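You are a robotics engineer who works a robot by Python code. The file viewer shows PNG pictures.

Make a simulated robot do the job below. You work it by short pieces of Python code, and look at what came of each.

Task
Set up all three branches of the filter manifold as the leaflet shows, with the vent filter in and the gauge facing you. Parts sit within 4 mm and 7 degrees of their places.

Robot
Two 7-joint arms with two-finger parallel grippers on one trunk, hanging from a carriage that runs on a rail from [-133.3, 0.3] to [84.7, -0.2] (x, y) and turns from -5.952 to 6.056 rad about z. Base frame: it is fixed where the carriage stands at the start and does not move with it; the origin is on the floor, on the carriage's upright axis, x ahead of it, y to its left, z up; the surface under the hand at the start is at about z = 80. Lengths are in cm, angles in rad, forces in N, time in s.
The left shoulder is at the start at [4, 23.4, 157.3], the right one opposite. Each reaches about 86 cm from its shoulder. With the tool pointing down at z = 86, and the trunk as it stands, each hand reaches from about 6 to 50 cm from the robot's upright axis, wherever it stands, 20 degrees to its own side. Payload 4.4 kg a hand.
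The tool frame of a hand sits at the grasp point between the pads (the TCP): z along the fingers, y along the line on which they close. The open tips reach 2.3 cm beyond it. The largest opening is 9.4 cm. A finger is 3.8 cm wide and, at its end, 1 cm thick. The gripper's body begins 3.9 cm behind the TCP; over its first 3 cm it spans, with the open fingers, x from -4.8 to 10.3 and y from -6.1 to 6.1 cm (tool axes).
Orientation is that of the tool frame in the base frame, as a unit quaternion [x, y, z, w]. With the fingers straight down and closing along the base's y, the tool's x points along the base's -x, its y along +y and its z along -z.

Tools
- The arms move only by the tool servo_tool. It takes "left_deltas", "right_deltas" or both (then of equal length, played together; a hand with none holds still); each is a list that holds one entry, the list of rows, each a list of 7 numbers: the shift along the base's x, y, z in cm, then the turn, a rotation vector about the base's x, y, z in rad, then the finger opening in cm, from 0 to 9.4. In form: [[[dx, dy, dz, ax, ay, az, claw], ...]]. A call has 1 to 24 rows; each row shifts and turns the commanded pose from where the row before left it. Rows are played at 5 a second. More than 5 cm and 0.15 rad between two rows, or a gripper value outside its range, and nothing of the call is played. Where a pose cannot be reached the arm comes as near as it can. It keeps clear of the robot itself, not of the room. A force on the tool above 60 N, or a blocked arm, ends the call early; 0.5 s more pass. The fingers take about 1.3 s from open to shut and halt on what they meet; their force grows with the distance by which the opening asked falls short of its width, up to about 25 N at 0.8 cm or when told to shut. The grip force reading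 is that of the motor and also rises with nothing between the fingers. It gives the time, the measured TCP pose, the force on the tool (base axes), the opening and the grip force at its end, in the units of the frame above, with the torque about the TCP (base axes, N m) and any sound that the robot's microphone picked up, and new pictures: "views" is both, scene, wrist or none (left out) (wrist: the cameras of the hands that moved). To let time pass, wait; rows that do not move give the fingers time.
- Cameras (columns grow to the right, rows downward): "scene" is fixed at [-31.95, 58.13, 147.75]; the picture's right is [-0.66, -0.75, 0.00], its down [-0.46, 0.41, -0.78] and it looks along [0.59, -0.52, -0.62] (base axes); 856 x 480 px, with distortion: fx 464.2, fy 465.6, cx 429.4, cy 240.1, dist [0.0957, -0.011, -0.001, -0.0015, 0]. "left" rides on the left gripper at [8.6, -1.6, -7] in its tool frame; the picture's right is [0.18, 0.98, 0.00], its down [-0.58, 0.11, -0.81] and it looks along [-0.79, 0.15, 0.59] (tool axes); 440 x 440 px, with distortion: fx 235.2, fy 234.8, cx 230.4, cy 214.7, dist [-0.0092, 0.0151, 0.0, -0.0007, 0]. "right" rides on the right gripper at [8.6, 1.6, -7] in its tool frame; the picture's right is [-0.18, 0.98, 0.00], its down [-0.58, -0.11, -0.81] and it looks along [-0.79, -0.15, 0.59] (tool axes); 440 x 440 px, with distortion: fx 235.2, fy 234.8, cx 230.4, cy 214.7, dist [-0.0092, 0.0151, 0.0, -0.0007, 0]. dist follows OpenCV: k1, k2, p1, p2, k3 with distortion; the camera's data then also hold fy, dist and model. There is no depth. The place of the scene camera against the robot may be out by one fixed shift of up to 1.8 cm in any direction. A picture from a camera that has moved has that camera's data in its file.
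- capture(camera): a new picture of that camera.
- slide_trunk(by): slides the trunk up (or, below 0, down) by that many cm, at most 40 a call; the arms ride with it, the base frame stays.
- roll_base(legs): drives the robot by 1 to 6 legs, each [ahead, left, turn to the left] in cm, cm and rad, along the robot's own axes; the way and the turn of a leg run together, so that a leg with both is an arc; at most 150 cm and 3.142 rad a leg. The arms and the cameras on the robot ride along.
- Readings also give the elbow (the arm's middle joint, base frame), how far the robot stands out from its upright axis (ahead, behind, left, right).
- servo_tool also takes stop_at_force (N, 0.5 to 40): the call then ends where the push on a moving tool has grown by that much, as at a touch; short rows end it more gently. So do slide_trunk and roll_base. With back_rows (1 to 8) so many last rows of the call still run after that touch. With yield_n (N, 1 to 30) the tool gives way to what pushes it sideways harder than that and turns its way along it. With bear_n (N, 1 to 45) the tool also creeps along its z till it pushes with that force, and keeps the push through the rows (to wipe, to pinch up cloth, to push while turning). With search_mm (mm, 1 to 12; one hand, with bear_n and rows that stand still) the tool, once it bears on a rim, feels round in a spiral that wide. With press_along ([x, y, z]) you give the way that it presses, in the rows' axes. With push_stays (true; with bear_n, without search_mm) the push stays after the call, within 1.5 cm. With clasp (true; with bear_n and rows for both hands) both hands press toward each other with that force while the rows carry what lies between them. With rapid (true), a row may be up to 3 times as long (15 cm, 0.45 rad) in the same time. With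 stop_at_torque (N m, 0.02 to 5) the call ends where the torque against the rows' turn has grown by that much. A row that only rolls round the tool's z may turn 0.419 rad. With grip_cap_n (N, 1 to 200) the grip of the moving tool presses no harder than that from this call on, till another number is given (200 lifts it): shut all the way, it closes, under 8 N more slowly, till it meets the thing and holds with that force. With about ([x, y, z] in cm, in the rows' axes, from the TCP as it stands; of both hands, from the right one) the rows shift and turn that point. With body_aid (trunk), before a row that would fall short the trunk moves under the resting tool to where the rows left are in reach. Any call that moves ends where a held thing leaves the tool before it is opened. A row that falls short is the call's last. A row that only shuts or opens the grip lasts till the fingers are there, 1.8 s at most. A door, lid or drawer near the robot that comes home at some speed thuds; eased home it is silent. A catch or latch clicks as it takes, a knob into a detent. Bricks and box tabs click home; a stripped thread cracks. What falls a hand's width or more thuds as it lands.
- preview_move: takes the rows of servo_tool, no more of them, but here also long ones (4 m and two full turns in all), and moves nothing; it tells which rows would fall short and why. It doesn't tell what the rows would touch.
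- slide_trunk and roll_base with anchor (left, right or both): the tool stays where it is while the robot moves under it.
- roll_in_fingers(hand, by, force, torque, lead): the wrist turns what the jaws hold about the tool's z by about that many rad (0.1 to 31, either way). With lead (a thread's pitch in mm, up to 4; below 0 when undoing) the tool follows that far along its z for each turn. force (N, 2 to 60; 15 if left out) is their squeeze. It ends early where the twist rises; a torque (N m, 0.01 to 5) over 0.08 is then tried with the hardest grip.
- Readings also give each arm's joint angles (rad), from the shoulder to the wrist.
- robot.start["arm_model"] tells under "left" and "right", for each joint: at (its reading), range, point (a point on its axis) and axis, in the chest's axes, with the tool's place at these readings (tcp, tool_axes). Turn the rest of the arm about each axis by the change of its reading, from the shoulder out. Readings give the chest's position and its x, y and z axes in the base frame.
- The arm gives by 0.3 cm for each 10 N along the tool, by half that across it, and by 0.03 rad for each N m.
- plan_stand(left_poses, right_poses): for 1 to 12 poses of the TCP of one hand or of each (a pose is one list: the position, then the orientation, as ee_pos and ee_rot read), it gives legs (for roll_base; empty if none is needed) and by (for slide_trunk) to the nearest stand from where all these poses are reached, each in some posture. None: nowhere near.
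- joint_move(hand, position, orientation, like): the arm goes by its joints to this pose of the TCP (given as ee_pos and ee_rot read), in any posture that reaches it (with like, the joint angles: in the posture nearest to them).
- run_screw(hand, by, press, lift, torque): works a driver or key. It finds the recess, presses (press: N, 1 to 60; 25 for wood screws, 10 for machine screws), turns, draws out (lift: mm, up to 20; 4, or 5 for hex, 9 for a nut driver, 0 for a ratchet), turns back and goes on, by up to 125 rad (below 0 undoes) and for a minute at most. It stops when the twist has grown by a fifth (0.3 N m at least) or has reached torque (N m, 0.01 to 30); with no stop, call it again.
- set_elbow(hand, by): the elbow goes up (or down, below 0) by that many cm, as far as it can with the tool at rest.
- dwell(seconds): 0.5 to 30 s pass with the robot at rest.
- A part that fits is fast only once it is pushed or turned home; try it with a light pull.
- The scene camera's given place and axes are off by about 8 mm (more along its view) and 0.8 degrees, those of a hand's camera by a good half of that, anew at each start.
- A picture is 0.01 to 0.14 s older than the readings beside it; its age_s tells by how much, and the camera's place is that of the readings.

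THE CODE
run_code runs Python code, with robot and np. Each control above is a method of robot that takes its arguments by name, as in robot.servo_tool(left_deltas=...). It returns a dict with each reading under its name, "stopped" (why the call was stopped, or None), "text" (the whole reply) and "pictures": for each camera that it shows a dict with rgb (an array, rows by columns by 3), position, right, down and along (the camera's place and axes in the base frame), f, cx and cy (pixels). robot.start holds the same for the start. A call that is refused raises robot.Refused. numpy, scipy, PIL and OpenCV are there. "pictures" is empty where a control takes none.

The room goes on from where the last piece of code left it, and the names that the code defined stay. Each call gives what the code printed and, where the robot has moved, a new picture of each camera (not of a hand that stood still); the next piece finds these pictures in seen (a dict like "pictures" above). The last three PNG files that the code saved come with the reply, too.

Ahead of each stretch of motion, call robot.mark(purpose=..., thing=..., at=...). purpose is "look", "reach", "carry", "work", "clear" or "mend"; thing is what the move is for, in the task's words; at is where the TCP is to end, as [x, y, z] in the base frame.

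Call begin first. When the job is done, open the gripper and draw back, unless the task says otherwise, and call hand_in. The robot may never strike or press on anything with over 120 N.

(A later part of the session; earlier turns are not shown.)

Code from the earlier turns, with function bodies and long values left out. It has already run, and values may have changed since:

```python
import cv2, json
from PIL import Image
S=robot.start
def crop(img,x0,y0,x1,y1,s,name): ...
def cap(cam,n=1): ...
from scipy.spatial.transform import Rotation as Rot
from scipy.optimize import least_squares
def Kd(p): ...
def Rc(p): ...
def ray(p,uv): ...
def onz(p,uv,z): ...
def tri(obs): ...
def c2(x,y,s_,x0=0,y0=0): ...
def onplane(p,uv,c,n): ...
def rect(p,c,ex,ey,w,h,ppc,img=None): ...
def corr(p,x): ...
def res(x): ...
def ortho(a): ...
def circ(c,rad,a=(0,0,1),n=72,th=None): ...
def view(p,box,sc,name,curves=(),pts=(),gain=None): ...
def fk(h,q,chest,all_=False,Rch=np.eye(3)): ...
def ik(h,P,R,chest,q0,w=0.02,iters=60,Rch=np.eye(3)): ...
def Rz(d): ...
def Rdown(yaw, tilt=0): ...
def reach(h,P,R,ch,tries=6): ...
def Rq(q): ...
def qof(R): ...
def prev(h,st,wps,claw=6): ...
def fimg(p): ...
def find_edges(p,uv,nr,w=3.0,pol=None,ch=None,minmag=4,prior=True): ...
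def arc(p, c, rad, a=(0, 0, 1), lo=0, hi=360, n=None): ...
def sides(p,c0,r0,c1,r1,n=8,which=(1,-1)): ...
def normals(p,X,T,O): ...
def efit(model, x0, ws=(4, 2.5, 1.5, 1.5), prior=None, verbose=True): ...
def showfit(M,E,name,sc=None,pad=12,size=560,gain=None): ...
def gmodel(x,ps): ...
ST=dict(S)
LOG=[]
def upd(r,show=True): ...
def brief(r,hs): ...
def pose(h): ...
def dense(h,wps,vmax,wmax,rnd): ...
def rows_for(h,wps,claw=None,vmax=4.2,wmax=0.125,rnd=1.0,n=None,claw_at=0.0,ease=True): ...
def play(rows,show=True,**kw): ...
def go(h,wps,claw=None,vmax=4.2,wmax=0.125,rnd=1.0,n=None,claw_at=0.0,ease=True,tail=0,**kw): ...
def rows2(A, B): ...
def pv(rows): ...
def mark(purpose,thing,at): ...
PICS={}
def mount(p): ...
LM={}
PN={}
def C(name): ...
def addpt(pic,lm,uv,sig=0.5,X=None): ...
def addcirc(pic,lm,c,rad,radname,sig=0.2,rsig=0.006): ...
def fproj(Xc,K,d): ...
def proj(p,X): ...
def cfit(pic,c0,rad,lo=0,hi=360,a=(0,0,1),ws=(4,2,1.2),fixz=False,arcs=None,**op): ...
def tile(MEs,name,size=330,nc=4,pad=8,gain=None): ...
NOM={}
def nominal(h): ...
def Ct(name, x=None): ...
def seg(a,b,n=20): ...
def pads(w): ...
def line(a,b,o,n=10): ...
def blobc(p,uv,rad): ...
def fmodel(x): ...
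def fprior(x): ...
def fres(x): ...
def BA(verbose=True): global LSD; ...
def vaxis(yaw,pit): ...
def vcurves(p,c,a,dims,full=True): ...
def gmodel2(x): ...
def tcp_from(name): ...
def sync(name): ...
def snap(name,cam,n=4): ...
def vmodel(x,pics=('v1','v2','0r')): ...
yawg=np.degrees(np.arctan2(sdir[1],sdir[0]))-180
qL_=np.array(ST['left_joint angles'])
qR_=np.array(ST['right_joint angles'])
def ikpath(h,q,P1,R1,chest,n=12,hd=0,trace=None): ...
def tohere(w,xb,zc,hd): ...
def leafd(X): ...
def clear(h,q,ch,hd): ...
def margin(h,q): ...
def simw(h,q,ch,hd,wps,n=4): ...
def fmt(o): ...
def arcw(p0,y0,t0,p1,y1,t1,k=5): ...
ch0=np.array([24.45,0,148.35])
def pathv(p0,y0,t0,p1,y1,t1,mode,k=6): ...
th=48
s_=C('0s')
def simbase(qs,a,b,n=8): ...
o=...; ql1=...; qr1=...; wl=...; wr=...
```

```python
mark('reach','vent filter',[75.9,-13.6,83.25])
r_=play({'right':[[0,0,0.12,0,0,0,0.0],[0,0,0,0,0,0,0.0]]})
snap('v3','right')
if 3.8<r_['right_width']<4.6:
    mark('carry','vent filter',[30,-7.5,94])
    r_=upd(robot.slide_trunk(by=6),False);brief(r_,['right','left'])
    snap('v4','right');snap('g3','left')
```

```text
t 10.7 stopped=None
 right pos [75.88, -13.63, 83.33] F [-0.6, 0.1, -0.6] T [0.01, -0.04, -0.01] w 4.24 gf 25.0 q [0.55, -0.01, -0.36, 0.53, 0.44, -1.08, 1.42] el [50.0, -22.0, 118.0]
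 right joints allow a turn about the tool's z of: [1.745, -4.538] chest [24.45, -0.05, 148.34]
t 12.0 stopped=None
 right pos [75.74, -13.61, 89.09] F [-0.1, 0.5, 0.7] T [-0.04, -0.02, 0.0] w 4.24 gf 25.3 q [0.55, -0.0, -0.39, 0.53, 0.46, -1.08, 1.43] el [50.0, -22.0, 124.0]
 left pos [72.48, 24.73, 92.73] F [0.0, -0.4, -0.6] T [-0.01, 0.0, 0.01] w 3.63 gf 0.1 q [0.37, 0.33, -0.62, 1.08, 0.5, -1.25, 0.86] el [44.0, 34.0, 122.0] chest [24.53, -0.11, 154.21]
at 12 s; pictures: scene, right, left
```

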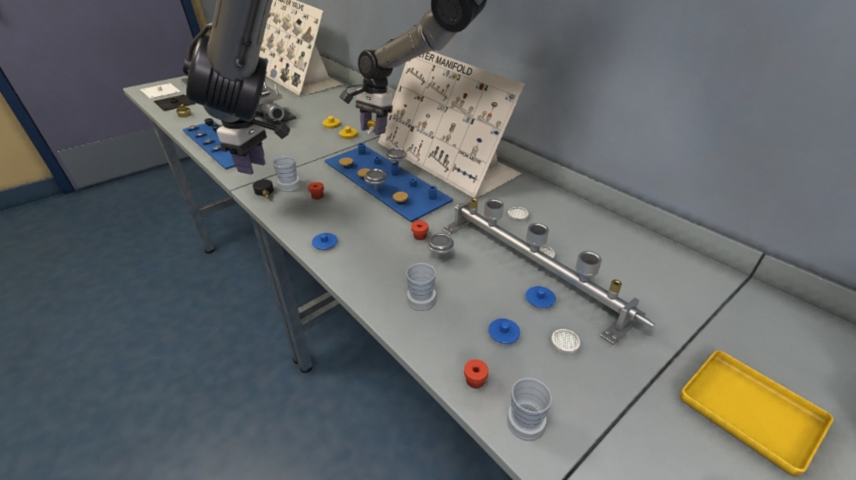

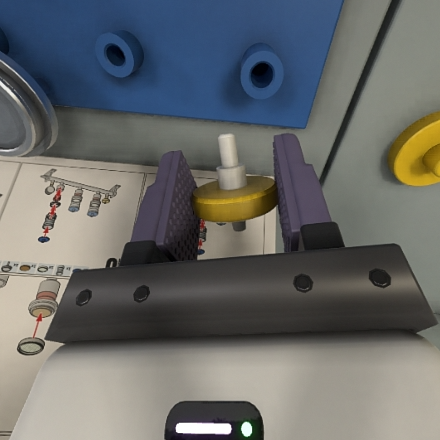

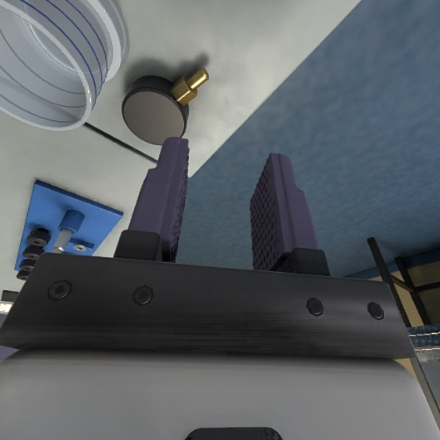

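```python
def fmask(nm,grow=0.12):
    p=PICS[nm];t=Ct(nm);hw=p['width']/2;m=np.zeros((440,440),np.uint8)
    def hull(X): cv2.fillConvexPoly(m,cv2.convexHull(np.round(proj(t,X)).astype(np.int32)),1)
    for sg in (1,-1):
        hull([[x,sg*y,z] for x in(-1.9-grow,1.9+grow) for y in(hw-grow*.6,hw+1+grow) for z in(2.3+grow,0)])
        hull([[x,sg*y,z] for x in(-1.9-grow,1.9+grow) for y in(hw-grow*.6,hw+1.4+grow) for z in(0.25,-3.9)])
        hull([[x,sg*y,z] for x in(-2.2,2.2) for y in(hw+.3,hw+2) for z in(-2.6,-3.9)])
    a,b=proj(t,[[2.65,-5,-3.8],[2.65,5,-3.8]]);k=(b[1]-a[1])/(b[0]-a[0])
    cv2.fillConvexPoly(m,np.array([[0,a[1]-k*a[0]],[440,a[1]+k*(440-a[0])],[440,440],[0,440]]).astype(np.int32),1)
    p['mask']=m>0
for nm in PICS:
    if PICS[nm]['cam']!='scene': fmask(nm)
_snap=snap
def snap(name,cam,n=4):
    p=_snap(name,cam,n)
    if cam!='scene': fmask(name)
    return p
BR=[0.7,0.3,-1]
def glying(x):
    c=np.r_[x[:2],x[2]];sd=np.array([np.cos(x[3]),np.sin(x[3]),0]);up=np.array([0,0,1.]);o=[]
    for nm in ('g2','g3'):
        p=C(nm)
        o+=[(p,arc(p,c+up*1.1,x[4]),dict(pol=-1)),(p,arc(p,c+up*1.03,x[5]-.04,up,100,260),dict(pol=1)),(p,arc(p,c-up*1.03,x[5]-.04,up,-60,20),dict(pol=1)),
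            (p,sides(p,c+sd*3.8,x[6],c+sd*4.9,x[6],8),dict(ch=BR,pol=-1))]
        cc=c+sd*x[7];v=np.cross(sd,p['position']-cc);v/=np.linalg.norm(v);o.append((p,line(cc-v*.1,cc+v*.1,sd,3),dict(ch=BR,pol=-1)))
    return o
xl,M,E=efit(glying,[77.75,21.72,81.1,np.radians(165.7),2.25,2.5,0.39,5.3],ws=(4,3,2,1.5));showfit(M,E,'a.png',size=600,gain=.7);print(np.degrees(xl[3]))
ME=[]
for nm in ('0l','g1','g3','0r'):
    c,rad,M,E=cfit(nm,[73.6,14.3,87.6],2.9,fixz=True,ws=(6,3,1.5));ME.append((M,E))
tile(ME,'b.png',nc=2,size=550,pad=25)
```

```text
fit [76.983, 21.576, 81.84, 2.881, 2.1, 2.323, 0.31, 4.901] | n,med px [(24, 0.1), (14, 0.23), (0, 0), (15, 0.2), (3, 0.37), (34, 0.38), (14, 0.84), (8, 0.56), (16, 0.94), (3, 0.5)]
165.0632451377446
0l [74.38 16.19 87.6 ] r 1.785 n 43 med 0.36
g1 [73.51 14.19 87.6 ] r 2.948 n 10 med 0.48
g3 [73.56 14.69 87.6 ] r 2.546 n 12 med 0.45
0r [73.73 12.91 87.6 ] r 2.339 n 36 med 0.25
at 12 s; pictures: a.png, b.png
```

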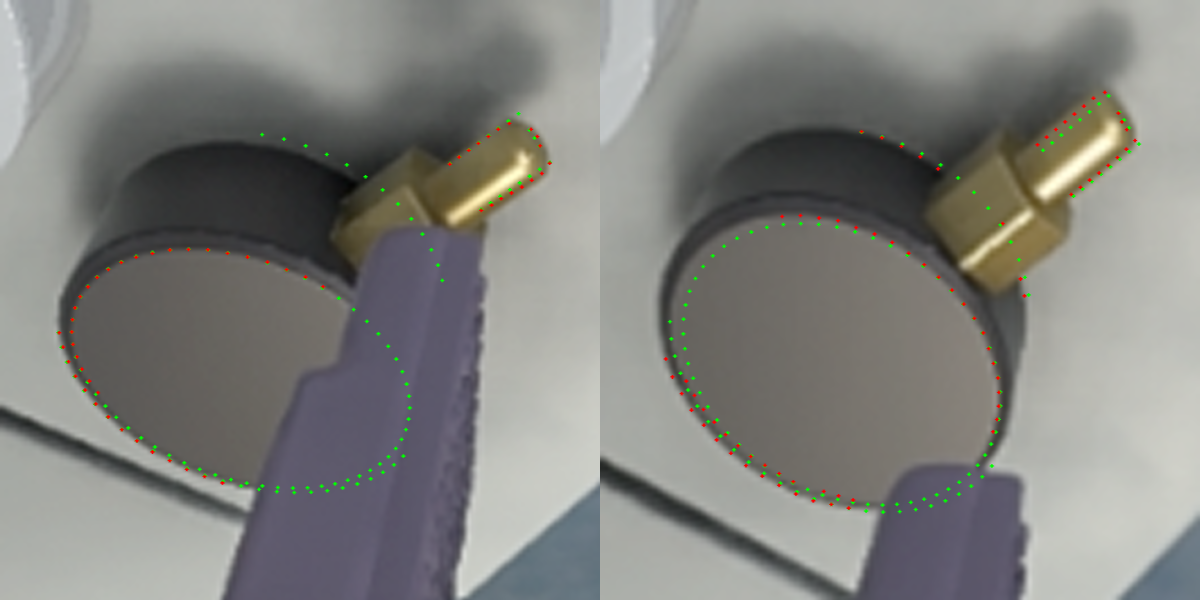

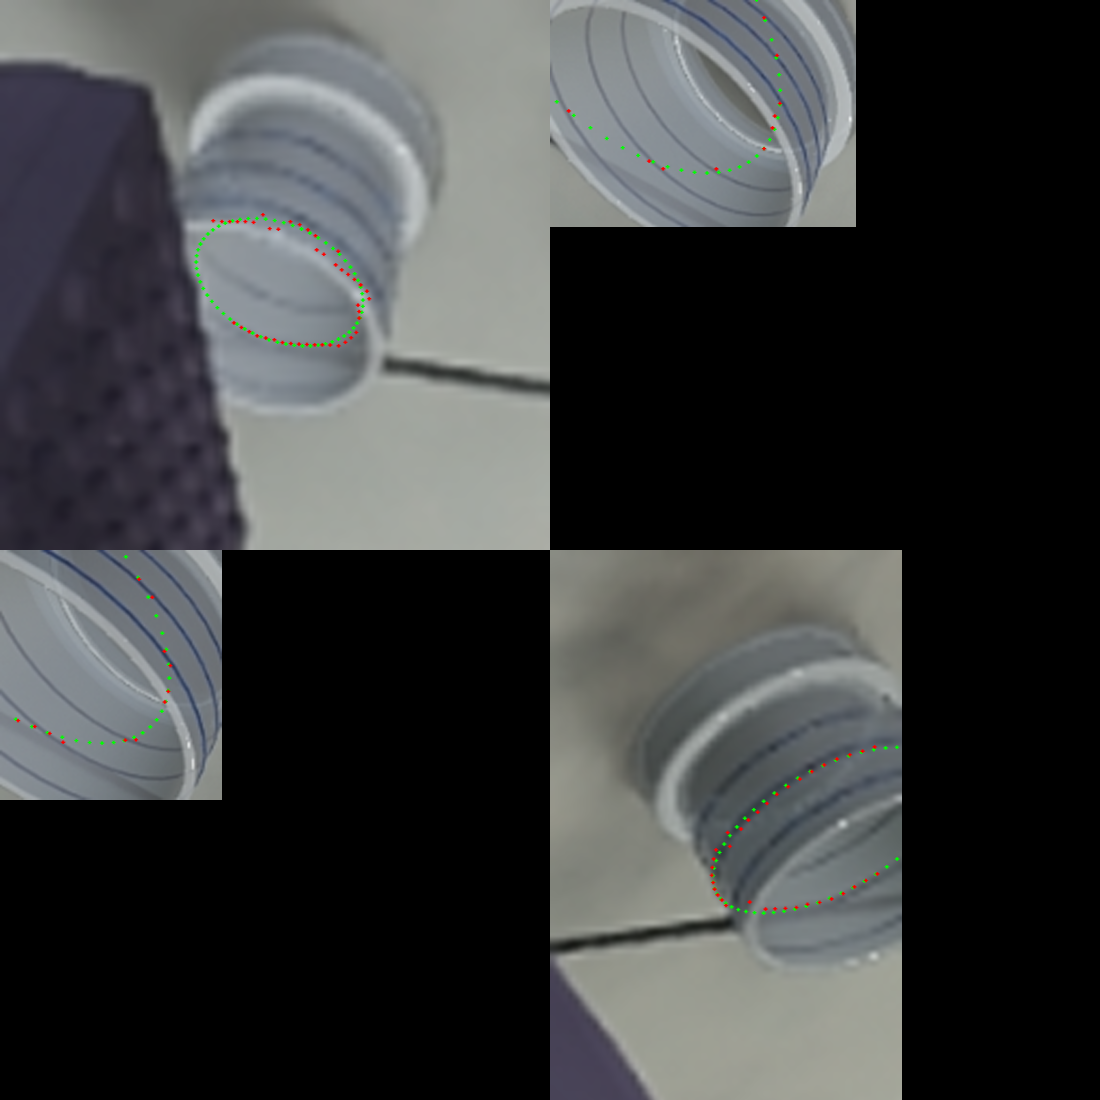

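```python
def cinit(nm,pts,z=None,rad=None):
    p=C(nm) if isinstance(nm,str) else nm
    X=onz(p,pts,z if z is not None else 85);A=np.c_[2*X[:,:2],np.ones(len(X))];so=np.linalg.lstsq(A,(X[:,:2]**2).sum(1),rcond=None)[0]
    c=np.r_[so[:2],X[0,2]];r_=np.sqrt(so[2]+so[:2]@so[:2])
    if rad is not None: c=p['position']+(c-p['position'])*rad/r_;r_=rad
    return c,r_
def cfit2(nm,pts,z=None,rad=None,**kw):
    c,r_=cinit(nm,pts,z,rad);kw.setdefault('ws',(2,1.5,1.0));return cfit(nm,c,r_,fixz=rad is None,**kw)
def grid(nm,box,sc,name,gain=None,step=10):
    p=PICS[nm] if isinstance(nm,str) else nm;im=view(p,box,sc,None,gain=gain);x0,y0=max(0,box[0]),max(0,box[1])
    for x in range((x0//step+1)*step,box[2],step):
        u=int((x-x0+.5)*sc);cv2.line(im,(u,0),(u,8),(255,255,0),1);cv2.putText(im,str(x),(u-12,20),0,.4,(255,255,0),1,cv2.LINE_AA)
        for y in range((y0//step+1)*step,box[3],step): cv2.circle(im,(u,int((y-y0+.5)*sc)),1,(255,255,0),-1)
    for y in range((y0//step+1)*step,box[3],step):
        v=int((y-y0+.5)*sc);cv2.putText(im,str(y),(0,v+4),0,.4,(255,255,0),1,cv2.LINE_AA)
    if name: Image.fromarray(im).save(name)
    return im
ME=[]
c,rad,M,E=cfit2('g3',[(125,110),(150,92),(184,122),(150,142),(170,100)],z=82.2,pol=-1,ws=(2.5,1.5,1));ME.append((M,E))
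c,rad,M,E=cfit2('g2',[(98,157),(125,142),(150,148),(115,186)],z=82.2,pol=-1,ws=(2.5,1.5,1),arcs=[(-140,100,dict(pol=-1))]);ME.append((M,E))
for nm,pts in [('g3',[(0,99),(40,126),(70,129),(91,100),(70,50),(20,8)]),('g1',[(0,58),(40,100),(90,114),(112,85),(90,35),(50,3)]),('0l',[(122,147),(135,147),(148,157),(149,165),(138,170)])]:
    c,rad,M,E=cfit2(nm,pts,z=89.5,ws=(3,1.5,1),pol=-1);ME.append((M,E))
tile(ME,'a.png',nc=3,size=440,pad=15,gain=.8)
grid('g3',(0,0,230,170),6,'b.png',gain=.8)
```

```text
g3 [77.5  21.56 82.2 ] r 2.237 n 49 med 0.22
g2 [77.8  21.75 82.2 ] r 2.285 n 20 med 0.05
g3 [73.83 16.09 89.5 ] r 2.327 n 34 med 0.13
g1 [74.3  15.96 89.5 ] r 2.457 n 42 med 0.09
0l [73.88 16.15 89.5 ] r 2.729 n 30 med 0.15
at 12 s; pictures: a.png, b.png
```

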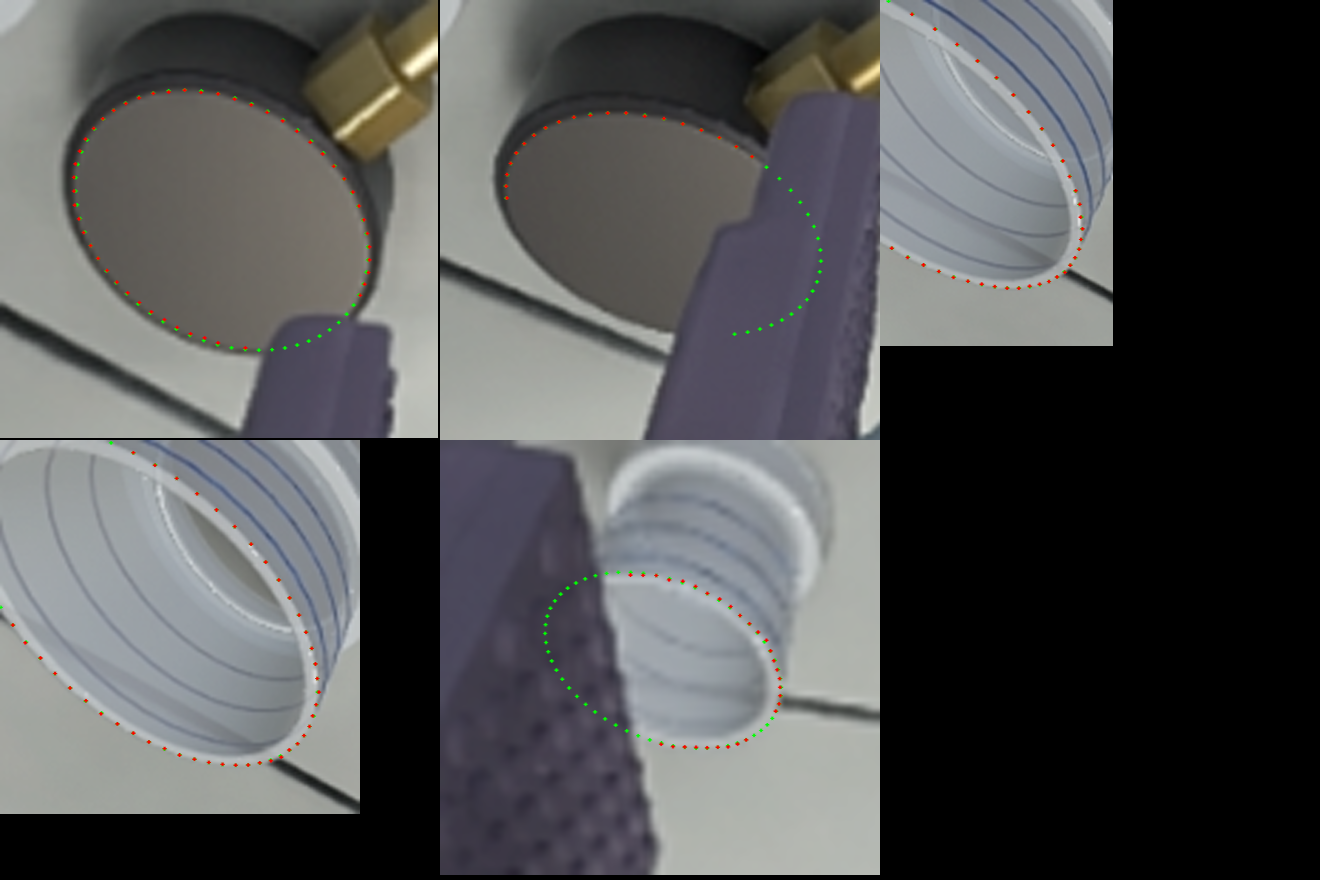

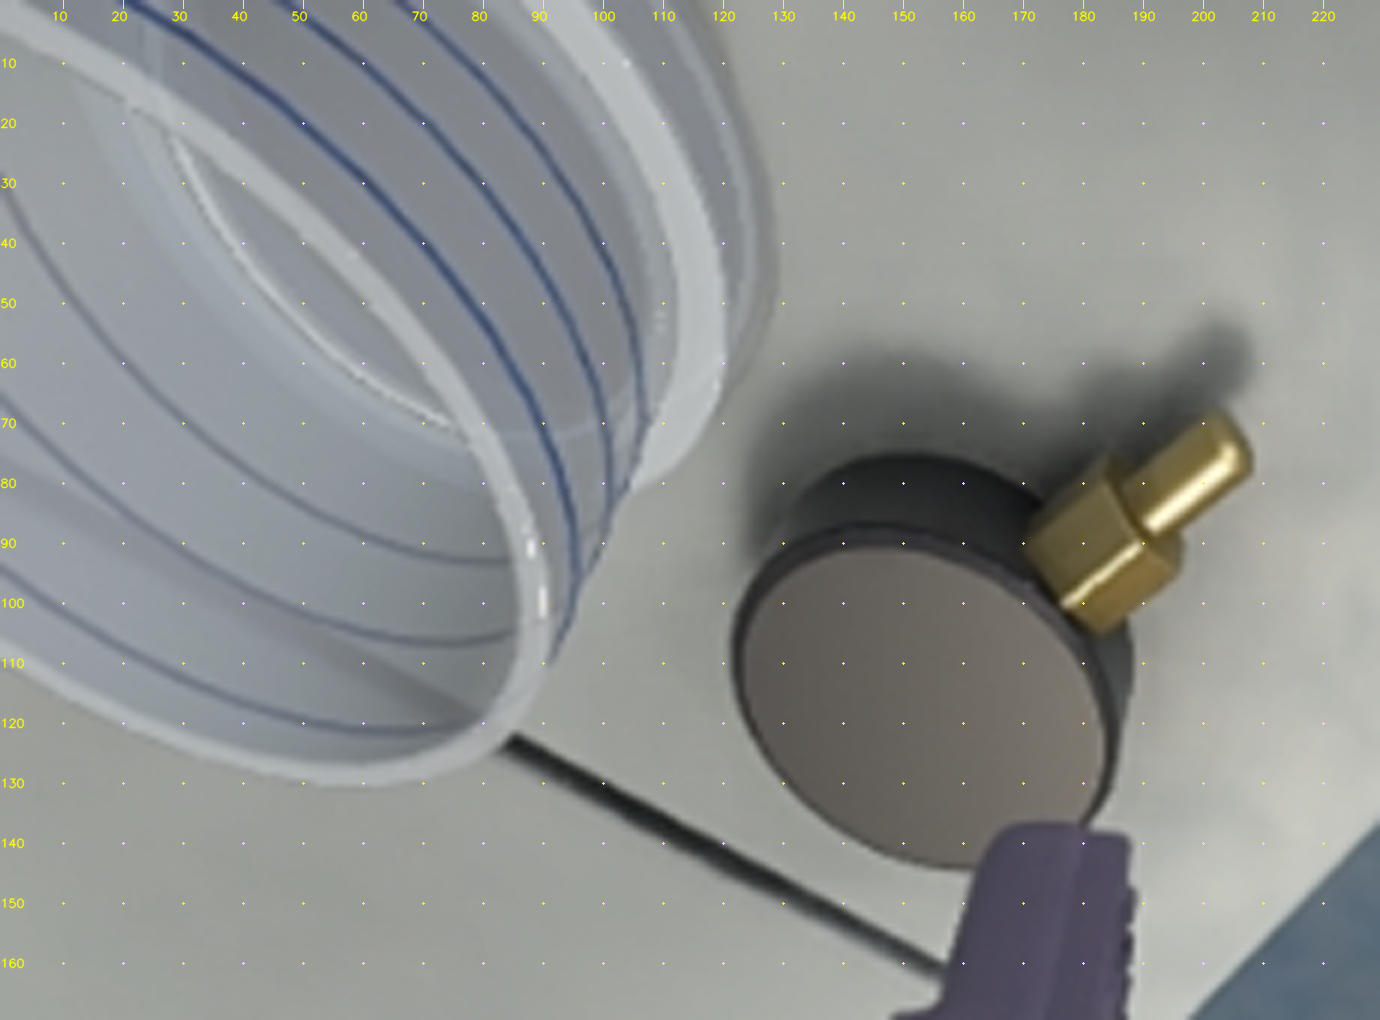

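```python
def funm(x):
    o=[]
    for nm in ('0l','g1','g3'):
        p=C(nm);o.append((p,arc(p,x[:3],x[3]),dict(pol=-1)))
    return o
xfu,M,E=efit(funm,[76.3,15.2,86.6,3.0],ws=(4,2,1.5,1));showfit(M,E,'a.png',size=440,pad=15)
def prof(c,pr,n=90): return [circ([c[0],c[1],z],r_,n=n) for r_,z in pr]
pr=[(3.0,xfu[2]),(3.0,80),(3.0,81.6),(2.5,81.8)]
a=view(C('g3'),(0,0,150,150),4.6,None,prof(xfu,pr),gain=.8);b=view(C('g2'),(0,0,220,220),690/220,None,prof(xfu,pr),gain=.8)
Image.fromarray(np.hstack([a[:690,:690],b[:690,:690]])).save('b.png')
def glying(x):
    c=np.r_[x[:2],x[2]];sd=np.array([np.cos(x[3]),np.sin(x[3]),0]);up=np.array([0,0,1.]);o=[]
    for nm in ('g2','g3'):
        p=C(nm)
        o+=[(p,arc(p,c+up*1.1,x[4],up,-100,100),dict(pol=-1)),(p,arc(p,c+up*1.05,x[5]-.04,up,100,260),dict(pol=1)),
            (p,sides(p,c+sd*3.9,x[6],c+sd*4.8,x[6],8),dict(ch=BR,pol=-1))]
        cc=c+sd*x[7];v=np.cross(sd,p['position']-cc);v/=np.linalg.norm(v);o.append((p,line(cc-v*.1,cc+v*.1,sd,3),dict(ch=BR,pol=-1)))
    return o
xl,M,E=efit(glying,[77.65,21.65,81.1,np.radians(165.7),2.25,2.5,0.39,5.3],ws=(3,2,1.5),prior=lambda x:[(x[2]-81.05)/.03]);showfit(M,E,'c.png',size=600,gain=.7);print(np.degrees(xl[3]))
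for k in ['g2','g3','v2','v3','v4']:
    p=PICS[k];print(k,p['position'],p['tcp'],p['Rt'].T@(p['position']-p['tcp']))
```

```text
fit [76.487, 15.024, 86.462, 3.056] | n,med px [(27, 0.6), (42, 0.23), (34, 0.28)]
fit [76.837, 21.455, 82.068, 2.863, 2.128, 2.316, 0.317, 4.863] | n,med px [(10, 0.64), (7, 1.67), (16, 0.19), (3, 1.04), (31, 0.07), (17, 0.06), (16, 0.83), (3, 0.25)]
164.05112685236367
g2 [65.89 19.24 93.8 ] [72.46 24.79 86.77] [ 8.39 -1.68 -7.08]
g3 [65.64 19.11 99.56] [72.48 24.73 92.73] [ 8.66 -1.61 -6.88]
v2 [75.71 -6.53 91.74] [ 75.91 -13.6   83.35] [ 8.48  1.54 -6.79]
v3 [75.66 -6.49 91.72] [ 75.88 -13.63  83.33] [ 8.51  1.57 -6.82]
v4 [75.59 -6.55 97.69] [ 75.74 -13.61  89.09] [ 8.48  1.59 -7.03]
at 12 s; pictures: a.png, b.png, c.png
```

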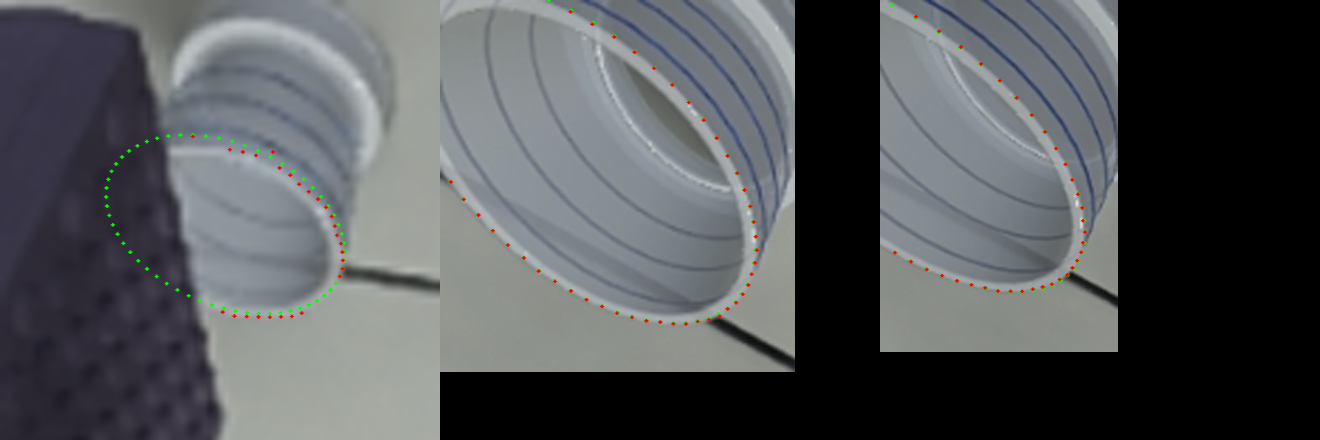

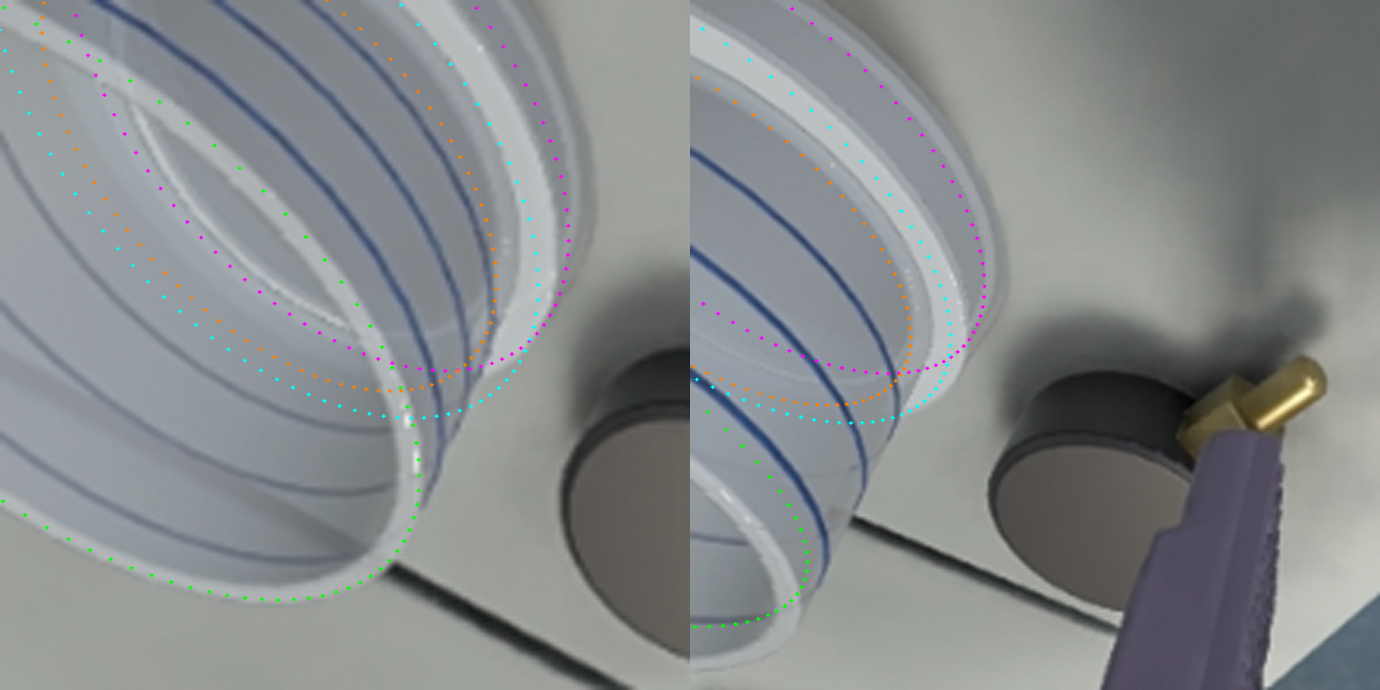

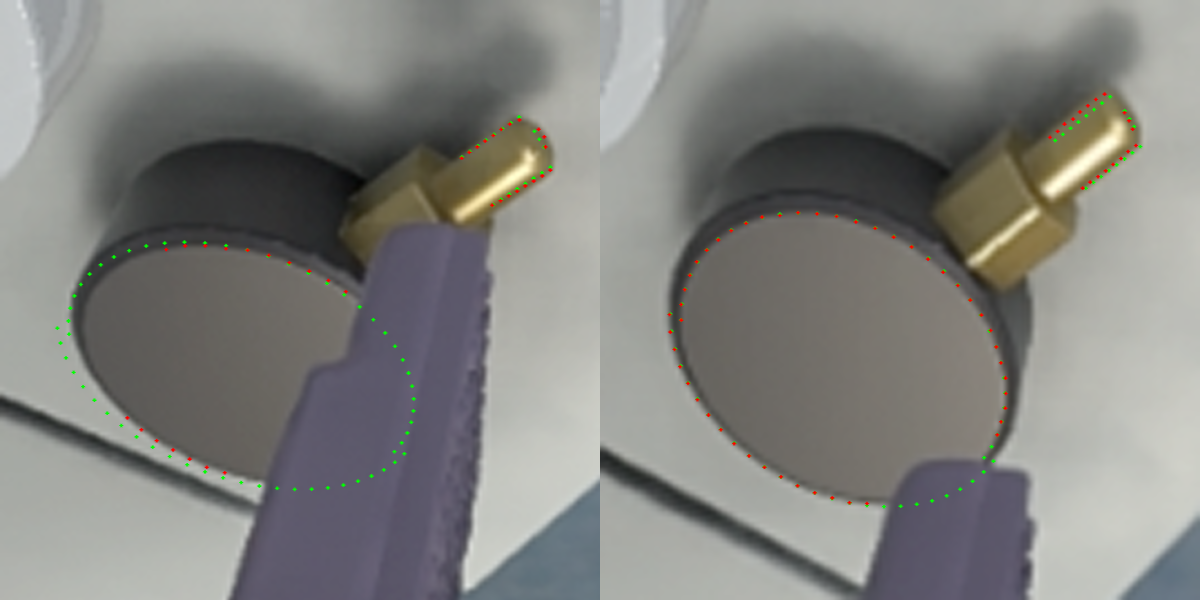

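```python
STAND=[2];SD={}
def reg(sid,h,q,P,R):
    d=SD.setdefault(sid,{'m':{},'c':{}});d['m'][(h,tuple(np.round(P,3)))]=(h,np.array(q),np.array(P),np.array(R))
def regr(r,sid=None):
    sid=STAND[0] if sid is None else sid
    for h in('left','right'): reg(sid,h,r[h+'_joint angles'],r[h+'_ee_pos'],Rq(r[h+'_ee_rot']))
    ax=r['chest axes'];SD[sid]['c'][tuple(np.round(r['chest position'],1))]=(np.array(r['chest position']),np.arctan2(ax[0][1],ax[0][0]))
def standfit(sid):
    d=SD[sid];ms=[(fk(h,q,np.zeros(3)),P,R) for h,q,P,R in d['m'].values()];cs=list(d['c'].values())
    def res(x):
        Rr=Rz(np.degrees(x[3]));o=[]
        for (p,Rf),P,R in ms: o+=list((Rr@p+x[:3]-P)/0.11)+[Rot.from_matrix(Rr@Rf@R.T).as_rotvec()[2]/0.002]
        for c,a in cs: o+=list((x[:3]-c)/0.1)+[(x[3]-a)/0.002]
        return o+[(x[1]-(0.3-0.5*(x[0]+133.3)/218))/0.04]
    so=least_squares(res,np.r_[cs[-1][0],cs[-1][1]]);return so.x,np.sqrt(np.mean(so.fun**2))
def camtcp(p):
    t,M=NOM[p['cam']];R=p['rawR']@M.T;return p['rawP']-R@t,R
def fuse(sid):
    x,rms=standfit(sid)
    for nm,p in PICS.items():
        if p.get('sid')!=sid: continue
        h=p['cam'];Pc,Rc_=camtcp(p);Pf,Rf=fk(h,p['q'],x[:3],Rch=Rz(np.degrees(x[3])))
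        P=0.2*Pc+0.2*p['tcp']+0.6*Pf;R=Rot.from_matrix([Rc_,p['Rt'],Rf]).mean([1,1,1.2]).as_matrix()
        t,M=NOM[h];p['position']=P+R@t;p['right'],p['down'],p['along']=(R@M).T;p['dev']=np.r_[Pc-Pf,p['tcp']-Pf]
    return x,rms
def enrol(nm,sid):
    p=PICS[nm];p['sid']=sid;p['rawP']=np.array(p['position']);p['rawR']=Rc(p);reg(sid,p['cam'],p['q'],*camtcp(p));reg(sid,p['cam'],p['q'],p['tcp'],p['Rt'])
PICS['0r']['q']=S['right_joint angles'];PICS['0l']['q']=S['left_joint angles'];regr(S,0)
for r_ in LOG: regr(r_,1)
regr(ST,2)
for nm,sid in [('0r',0),('0l',0),('v1',1),('g1',1),('v2',1),('g2',1),('v3',1),('v4',2),('g3',2)]: enrol(nm,sid)
for sid in (0,1,2): print(sid,fuse(sid))
for nm,p in PICS.items():
    if 'dev' in p: print(nm,p['dev'])
def upd(r,show=True):
    moved=np.linalg.norm(np.array(r['chest position'])-ST['chest position'])>0.5 or np.abs(np.array(r['chest axes'])-ST['chest axes']).max()>0.015
    if moved: STAND[0]+=1
    for k,v in r.items():
        if k!='pictures': ST[k]=v
    regr(r)
    if show: print(r['text'])
    return r
RAW={}
def snap(name,cam,n=4):
    p=_snap(name,cam,n)
    if cam!='scene':
        fmask(name);enrol(name,STAND[0]);fuse(STAND[0])
    return p
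def sync(name):
    h=PICS[name]['cam'];P,R=tcp_from(name);ST[h+'_ee_pos']=P.tolist();ST[h+'_ee_rot']=qof(R).tolist()
PSIG=[0.05,0.001];PN.clear()
ME=[]
c,rad,M,E=cfit2('g3',[(125,110),(150,92),(183,122),(150,141),(170,100)],z=82.15,ws=(2,1.5,1),arcs=[(-110,110,dict(pol=-1)),(110,250,dict(pol=-1,w=.6))]);ME.append((M,E));addcirc('g3','gback',c,rad,'gback',.25,.006)
c,rad,M,E=cfit2('g2',[(98,157),(125,142),(150,148),(115,186)],z=82.15,ws=(2,1.5,1),arcs=[(-140,170,dict(pol=-1,w=.7))]);ME.append((M,E));addcirc('g2','gback',c,rad,'gback',.4,.012)
for nm,pts in [('g3',[(0,105),(40,128),(70,129),(91,100),(70,52),(20,11)]),('g1',[(0,58),(40,100),(90,114),(112,85),(90,35),(50,3)]),('0l',[(122,147),(135,147),(148,157),(149,165),(138,170)])]:
    c,rad,M,E=cfit2(nm,pts,z=86.6,ws=(3,1.5,1),pol=-1);ME.append((M,E));addcirc(nm,'fun1',c,rad,'funrim',.4,.012)
for pic,lm,rad,rn in [('v4','post1',1.1,'post'),('v4','post2',1.0,'post2'),('v3','post1',1.1,'post'),('v3','post2',1.0,'post2')]:
    c,rad,M,E=cfit(pic,LM[lm],rad,fixz=True,ws=(3,1.5,1.2));ME.append((M,E));addcirc(pic,lm,c,rad,rn,0.2,0.005)
tile(ME,'a.png',nc=3,size=400,pad=10,gain=.8)
BA()
for k in ['post1','fritA','stop1','gback','fun1']: print(k,LM[k],LSD[k])
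```

```text
0 (array([ -0.01,  -0.  , 157.27,  -0.  ]), np.float64(0.4452862171237169))
1 (array([ 24.43,  -0.05, 148.26,   0.  ]), np.float64(0.5939854331346106))
2 (array([ 24.39,  -0.07, 154.15,   0.  ]), np.float64(0.6076347901950714))
0r [-0.08  0.03 -0.15 -0.   -0.01  0.03]
0l [ 0.05  0.06  0.07  0.   -0.03  0.02]
v1 [ 0.04 -0.02 -0.13  0.03  0.1  -0.05]
g1 [-0.   -0.02  0.04 -0.05  0.04 -0.05]
v2 [-0.05 -0.09 -0.18 -0.01 -0.03  0.05]
g2 [ 0.13  0.03  0.1  -0.06  0.01  0.01]
v3 [-0.04  0.01 -0.09  0.03  0.03  0.1 ]
v4 [ 0.01 -0.08 -0.02  0.03  0.02 -0.03]
g3 [-0.14  0.   -0.07 -0.07  0.07  0.05]
g3 [77.68 21.59 82.15] r 2.252 n 47 med 0.27
g2 [77.61 21.68 82.15] r 2.243 n 24 med 0.11
g3 [76.5  15.02 86.6 ] r 3.053 n 34 med 0.12
g1 [76.37 15.15 86.6 ] r 3.015 n 42 med 0.07
0l [76.46 15.02 86.6 ] r 2.980 n 30 med 0.15
v4 [76.67 -9.34 83.62] r 1.103 n 60 med 0.05
v4 [68.64 -9.33 82.41] r 1.002 n 58 med 0.09
v3 [76.68 -9.36 83.62] r 1.114 n 49 med 0.06
v3 [68.6  -9.36 82.41] r 1.009 n 59 med 0.08
chi2/n 0.16
scene [-0.5  -0.1  -0.06 -0.38 -0.37  0.29] +- [0.57 0.59 0.41 0.25 0.25 0.21]
right [-0.18 -0.11  0.18 -0.12  0.3   0.03] +- [0.02 0.06 0.08 0.11 0.08 0.06]
left [ 0.4  -0.27  0.54  0.16 -0.03 -0.56] +- [0.02 0.06 0.08 0.11 0.07 0.05]
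{'frit': 1.909, 'stop': 1.972, 'post': 1.093, 'post2': 0.994, 'gback': 2.268, 'funrim': 2.918}
post1 [76.66 -9.3  83.73] [0.03 0.06 0.09]
fritA [73.29 -1.43 82.4 ] [0.1  0.06 0.12]
stop1 [66.25 12.45 83.07] [0.09 0.06 0.12]
gback [77.79 21.69 82.05] [0.23 0.07 0.27]
fun1 [76.04 15.31 87.18] [0.23 0.1  0.28]
at 12 s; pictures: a.png
```

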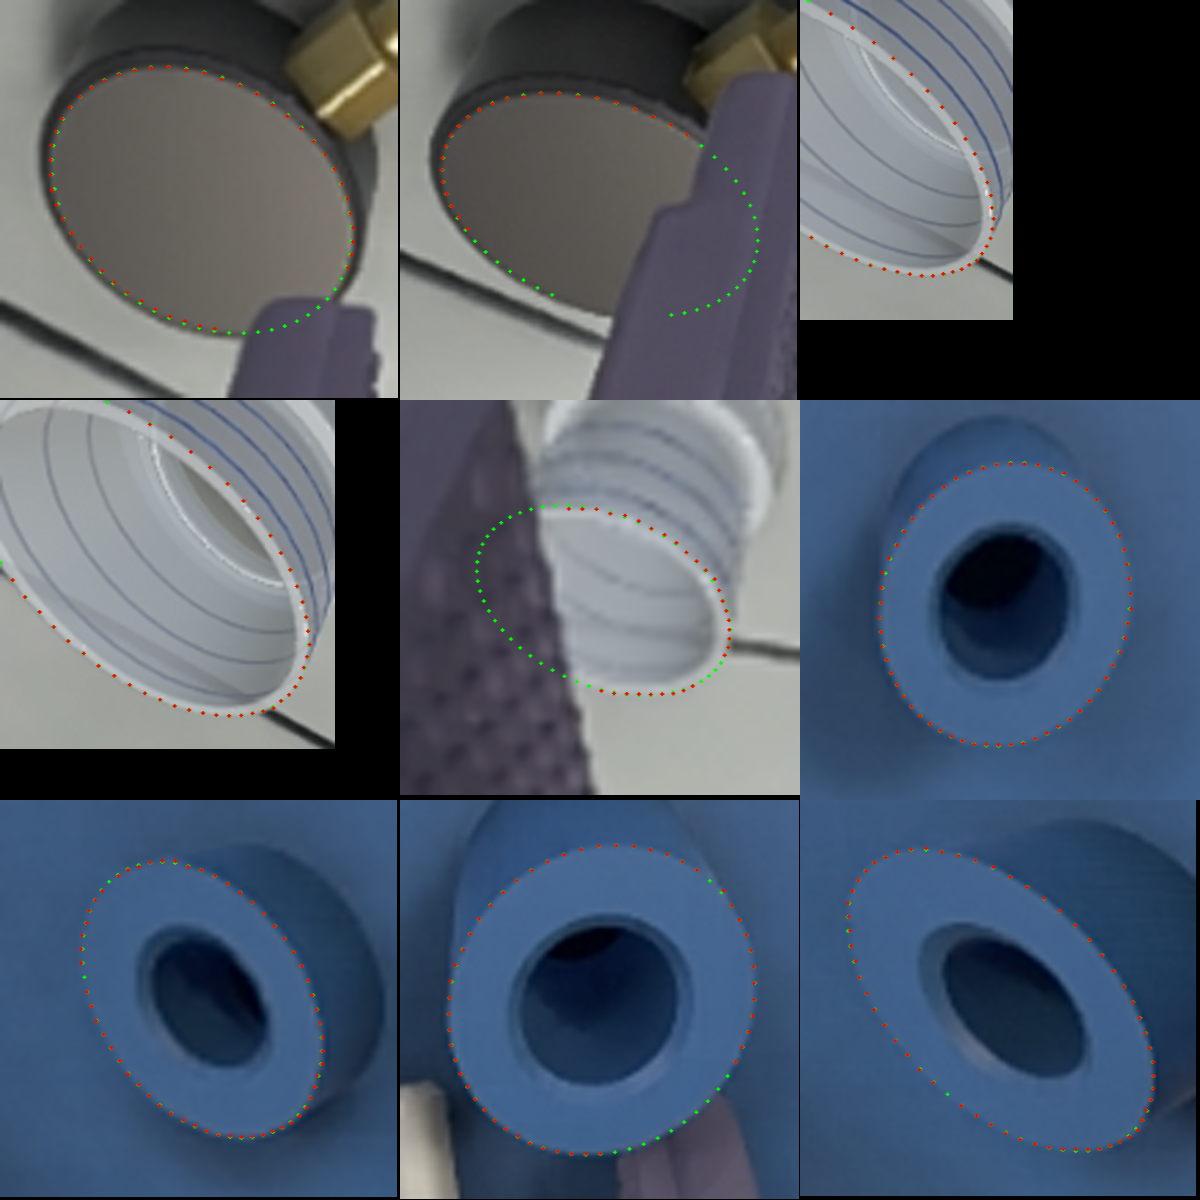

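```python
def boxpts(x0,x1,y0,y1,z0,z1,d=0.25):
    g=[np.linspace(a,b,max(2,int(abs(b-a)/d)+1)) for a,b in((x0,x1),(y0,y1),(z0,z1))];X=np.stack(np.meshgrid(*g,indexing='ij'),-1)
    m=np.zeros(X.shape[:3],bool);m[[0,-1]]=True;m[:,[0,-1]]=True;m[:,:,[0,-1]]=True;return X[m]
def handpts(w,back=-3.0):
    hw=w/2;o=[boxpts(back,2.8,-6.1,6.1,-9.5,-3.9,.5),boxpts(7.5,11.3,-3.5,3.5,-9.7,-5.3,.5)]
    for sg in(1,-1): o+=[boxpts(-1.9,1.9,sg*hw,sg*(hw+1),0.2,2.3),boxpts(-1.9,1.9,sg*hw,sg*(hw+1.35),-3.9,0.2),boxpts(-2.1,2.1,sg*(hw+.3),sg*(hw+1.9),-3.9,-2.7)]
    return np.vstack(o)
def dcyl(X,c,r_,z0,z1):
    dr=np.hypot(X[:,0]-c[0],X[:,1]-c[1])-r_;dz=np.maximum(z0-X[:,2],X[:,2]-z1);return np.where((dr>0)&(dz>0),np.hypot(dr,dz),np.maximum(dr,dz))
def dfun(X,c): return np.minimum(dcyl(X,c,3.15,80,81.9),dcyl(X,c,2.55+0.45*np.clip((X[:,2]-82)/5,0,1),80,87.1))
def dseg(X,a,b,r_):
    d=b-a;t=np.clip((X-a)@d/(d@d),0,1);return np.linalg.norm(X-a-t[:,None]*d,axis=1)-r_
cg=np.array([77.7,21.65,81.05]);sd=np.array([np.cos(np.radians(165)),np.sin(np.radians(165)),0])
def ggrasp(yaw,th,a,zl=80.2):
    R=Rdown(yaw,th);L=Rz(yaw)@[-1,0,0];low=np.r_[cg[:2],zl]-a*L;return low+1.9*R[:,0]-2.3*R[:,2],R
Rmap=np.array([[0,0,-1.],[0,1,0],[1,0,0]]).T@np.array([sd,[0,0,-1.],np.cross(sd,[0,0,-1.])])
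HP=handpts(5.7);HPc=handpts(5.0)
for yaw in [25,30,35,40,45]:
    for th in [20,35,50]:
        o=[]
        for a in [0,0.4]:
            P,R=ggrasp(yaw,th,a);X=P+HP@R.T;Xc=P+HPc@R.T
            rel=Xc-cg;al=rel@sd;lat=np.linalg.norm(rel-al[:,None]*sd,axis=1)
            dh=np.where(al<3.6,lat-0.8,np.minimum(lat-0.4,np.hypot(al-3.6,np.maximum(lat-.8,0))));dh=dh[(al>2.0)&(al<5.4)]
            o.append('a %.1f funnel %.2f stem %.2f'%(a,dfun(X,[76.15,15.25]).min(),dh.min()))
        print(yaw,th,o,'final z',Rmap@R[:,2])
```

```text
25 20 ['a 0.0 funnel -1.15 stem -0.41', 'a 0.4 funnel -0.95 stem -0.41'] final z [ 0.22  0.94 -0.26]
25 35 ['a 0.0 funnel -0.95 stem 0.04', 'a 0.4 funnel -0.68 stem 0.23'] final z [ 0.37  0.82 -0.44]
25 50 ['a 0.0 funnel -0.54 stem 0.49', 'a 0.4 funnel -0.21 stem 0.71'] final z [ 0.49  0.64 -0.59]
30 20 ['a 0.0 funnel -1.21 stem -0.71', 'a 0.4 funnel -0.90 stem -0.61'] final z [ 0.24  0.94 -0.24]
30 35 ['a 0.0 funnel -0.89 stem -0.16', 'a 0.4 funnel -0.54 stem 0.04'] final z [ 0.41  0.82 -0.41]
30 50 ['a 0.0 funnel -0.36 stem 0.29', 'a 0.4 funnel 0.01 stem 0.53'] final z [ 0.54  0.64 -0.54]
35 20 ['a 0.0 funnel -1.09 stem -0.72', 'a 0.4 funnel -0.71 stem -0.71'] final z [ 0.26  0.94 -0.22]
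35 35 ['a 0.0 funnel -0.69 stem -0.34', 'a 0.4 funnel -0.30 stem -0.13'] final z [ 0.44  0.82 -0.37]
35 50 ['a 0.0 funnel -0.10 stem 0.09', 'a 0.4 funnel 0.29 stem 0.35'] final z [ 0.59  0.64 -0.49]
40 20 ['a 0.0 funnel -0.82 stem -0.70', 'a 0.4 funnel -0.54 stem -0.75'] final z [ 0.28  0.94 -0.2 ]
40 35 ['a 0.0 funnel -0.40 stem -0.50', 'a 0.4 funnel 0.00 stem -0.29'] final z [ 0.47  0.82 -0.33]
40 50 ['a 0.0 funnel 0.21 stem -0.09', 'a 0.4 funnel 0.61 stem 0.17'] final z [ 0.63  0.64 -0.44]
45 20 ['a 0.0 funnel -0.57 stem -0.68', 'a 0.4 funnel -0.46 stem -0.73'] final z [ 0.3   0.94 -0.17]
45 35 ['a 0.0 funnel -0.07 stem -0.63', 'a 0.4 funnel 0.26 stem -0.45'] final z [ 0.5   0.82 -0.29]
45 50 ['a 0.0 funnel 0.53 stem -0.29', 'a 0.4 funnel 0.93 stem -0.01'] final z [ 0.66  0.64 -0.38]
at 12 s; pictures: none, as the robot has not moved
```

```python
Pgg,Rgg=ggrasp(36,52,0.5);X=Pgg+HP@Rgg.T;print(Pgg,dfun(X,[76.15,15.25]).min(),X[:,2].min(),(Pgg+handpts(5.7,-4.8)@Rgg.T)[:,2].min())
Rgi=Rmap@Rgg;Pgi=np.array([-7.2,-8,91.6])+Rmap@(Pgg-cg);print(Pgi,Rgi)
X=Pgi+HP@Rgi.T;print('lowest',X[np.argmin(X[:,2])],'cup3',dcyl(X,[-1.15,-8],2.15,85,90).min(),'bracket',np.min(np.linalg.norm(np.maximum(0,np.abs(X-[-11,-8,83])-[.7,3.2,3.2]),axis=1)))
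qL_=np.array(ST['left_joint angles']);qR_=np.array(ST['right_joint angles']);ch1=np.array([24.4,0,154.2])
wr=[(np.array([75,-11.5,94.]),Rdown(-75.4,12)),(np.array([66,-7,99.]),Rdown(-75,6)),(np.array([43,-3,100.]),Rdown(-75,0))]
qr1=simw('right',qR_,ch1,0,wr,6)['q']
for hd,xc in [(-65,54),(-65,50)]:
  wl=[(np.array([66,28,97.]),Rdown(35,5)),(np.array([36,40,98.]),Rdown(70,30))]
  o=simw('left',qL_,ch1,0,wl,6);print(fmt(o));ql1=o['q']
  ch=np.array([xc,0,ch1[2]]);print(hd,xc,simbase({'right':qr1,'left':ql1},[24.5,ch1[2],0],[xc,ch1[2],hd]))
  p0,R_=fk('left',ql1,ch,Rch=Rz(hd));w2=[(Pgg-Rgg[:,2]*6+[0,0,4],Rgg),(Pgg-Rgg[:,2]*3,Rgg),(Pgg,Rgg),(Pgg+[1,1,8],Rgg),(np.array([80,18,99]),Rgg)]
  o=simw('left',ql1,ch,hd,w2,4);print('   gauge',np.round(p0),fmt(o));qg=o['q']
  print('      ',prev('left',ST,wl+tohere(w2,xc,ch1[2],hd),3.6)[:200])
  for hd2,xb in [(-65,-25),(-65,-35),(-65,-45),(-65,-52)]:
    ch2=np.array([xb,0,ch1[2]]);p0,_=fk('left',qg,ch2,Rch=Rz(hd2));w3=[(Pgi+[0,0,5],Rgi),(Pgi,Rgi)]
    o2=simw('left',qg,ch2,hd2,w3,14);print('  ins',hd2,xb,np.round(p0),np.degrees(np.linalg.norm(Rot.from_matrix(Rmap).as_rotvec())),fmt(o2))
    print('      ',prev('left',ST,wl+tohere(w2,xc,ch1[2],hd)+tohere(w3,xb,ch1[2],hd2),3.6)[:200])
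```

```text
[78.62 22.32 83.11] 0.5459980860412399 80.19999999999999 80.19999999999999
[ -8.09 -10.06  92.32] [[ 0.48 -0.63  0.61]
 [-0.79  0.    0.62]
 [-0.39 -0.78 -0.5 ]]
lowest [ -8.19 -10.14  87.45] cup3 3.002636371440495 bracket 2.120426379726813
q [-0.72  0.74  0.03  1.75  1.22 -1.2   1.08] err 0.0 wall 56.7 (56.7) leaf 38.5 marg 0.43 j1 el [ 12.  49. 131.]
-65 54 [[7.0, 4.5], [39.6, 28.4]]
   gauge [95.  6. 98.] q [-1.11  0.42  0.17  1.7   1.71 -1.05  0.78] err 0.0 wall 39.6 (39.6) leaf 30.0 marg 0.04 j1 el [ 79.  39. 136.]
       every row is in reach
  ins -65 -25 [ 1. 18. 99.] 129.0065716046778 q [-0.39 -0.38 -0.14  1.56 -1.25 -1.76  2.98] err 7.8 wall 14.5 (15.1) leaf 37.4 marg 0.02 j7 el [-19.  10. 121.]
       left hand would fall short: row 8, 9 (row 8: the arm would meet the robot's body; short by 1.4 cm and 0.105 rad; another posture of the arm reaches the last pose; with body_aid the robot looks for a p
  ins -65 -35 [-9. 18. 99.] 129.0065716046778 q [-0.29 -0.38  0.08  1.51 -1.26 -1.61  2.98] err 4.8 wall 14.6 (15.0) leaf 38.8 marg 0.02 j7 el [-27.   7. 120.]
       every row is in reach
  ins -65 -45 [-19.  18.  99.] 129.0065716046778 q [-0.14 -0.37  0.35  1.41 -1.34 -1.42  2.98] err 2.4 wall 14.4 (14.9) leaf 40.0 marg 0.02 j7 el [-34.   3. 119.]
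       left hand would fall short: row 8, 9 (row 8: the arm would meet the robot's body; short by 12.5 cm and 0.925 rad; another posture of the arm reaches the last pose; with body_aid the robot looks for a 
  ins -65 -52 [-26.  18.  99.] 129.0065716046778 q [ 0.01 -0.38  0.6   1.3  -1.45 -1.25  2.98] err 1.2 wall 14.3 (14.7) leaf 40.5 marg 0.02 j2 el [-39.  -2. 119.]
       left hand would fall short: row 9 (row 9: the arm would meet the robot's body; short by 4.5 cm and 0.0 rad; another posture of the arm reaches the last pose; with body_aid the robot looks for a place 
q [-0.72  0.74  0.03  1.75  1.22 -1.2   1.08] err 0.0 wall 56.7 (56.7) leaf 38.5 marg 0.43 j1 el [ 12.  49. 131.]
-65 50 [[7.0, 4.5], [39.6, 26.8]]
   gauge [91.  6. 98.] q [-1.08  0.47  0.21  1.65  1.76 -1.1   0.78] err 0.0 wall 39.6 (39.6) leaf 29.1 marg 0.08 j1 el [ 77.  39. 136.]
       every row is in reach
  ins -65 -25 [ 5. 18. 99.] 129.0065716046778 q [-0.39 -0.38 -0.14  1.56 -1.25 -1.76  2.98] err 7.8 wall 14.6 (15.1) leaf 37.4 marg 0.02 j2 el [-19.  10. 121.]
       left hand would fall short: row 8, 9 (row 8: the arm would meet the robot's body; short by 1.5 cm and 0.105 rad; another posture of the arm reaches the last pose; with body_aid the robot looks for a p
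  ins -65 -35 [-5. 18. 99.] 129.0065716046778 q [-0.29 -0.38  0.09  1.52 -1.27 -1.6   2.97] err 4.9 wall 14.6 (15.1) leaf 38.8 marg 0.02 j2 el [-27.   7. 120.]
       left hand would fall short: row 8, 9 (row 8: the arm would meet the robot's body; short by 13.6 cm and 1.065 rad; another posture of the arm reaches the last pose; with body_aid the robot looks for a 
  ins -65 -45 [-15.  18.  99.] 129.0065716046778 q [-0.14 -0.38  0.36  1.41 -1.34 -1.41  2.98] err 2.4 wall 14.4 (14.9) leaf 40.0 marg 0.02 j7 el [-35.   3. 119.]
       left hand would fall short: row 8, 9 (row 8: the arm would meet the robot's body; short by 1.9 cm and 0.157 rad; another posture of the arm reaches the last pose; with body_aid the robot looks for a p
  ins -65 -52 [-22.  18.  99.] 129.0065716046778 q [ 0.02 -0.38  0.61  1.3  -1.46 -1.24  2.98] err 1.2 wall 14.3 (14.7) leaf 40.5 marg 0.02 j2 el [-39.  -2. 119.]
       left hand would fall short: row 9 (row 9: the arm would meet the robot's body; short by 4.5 cm and 0.0 rad; another posture of the arm reaches the last pose; with body_aid the robot looks for a place
at 12 s; pictures: scene
```

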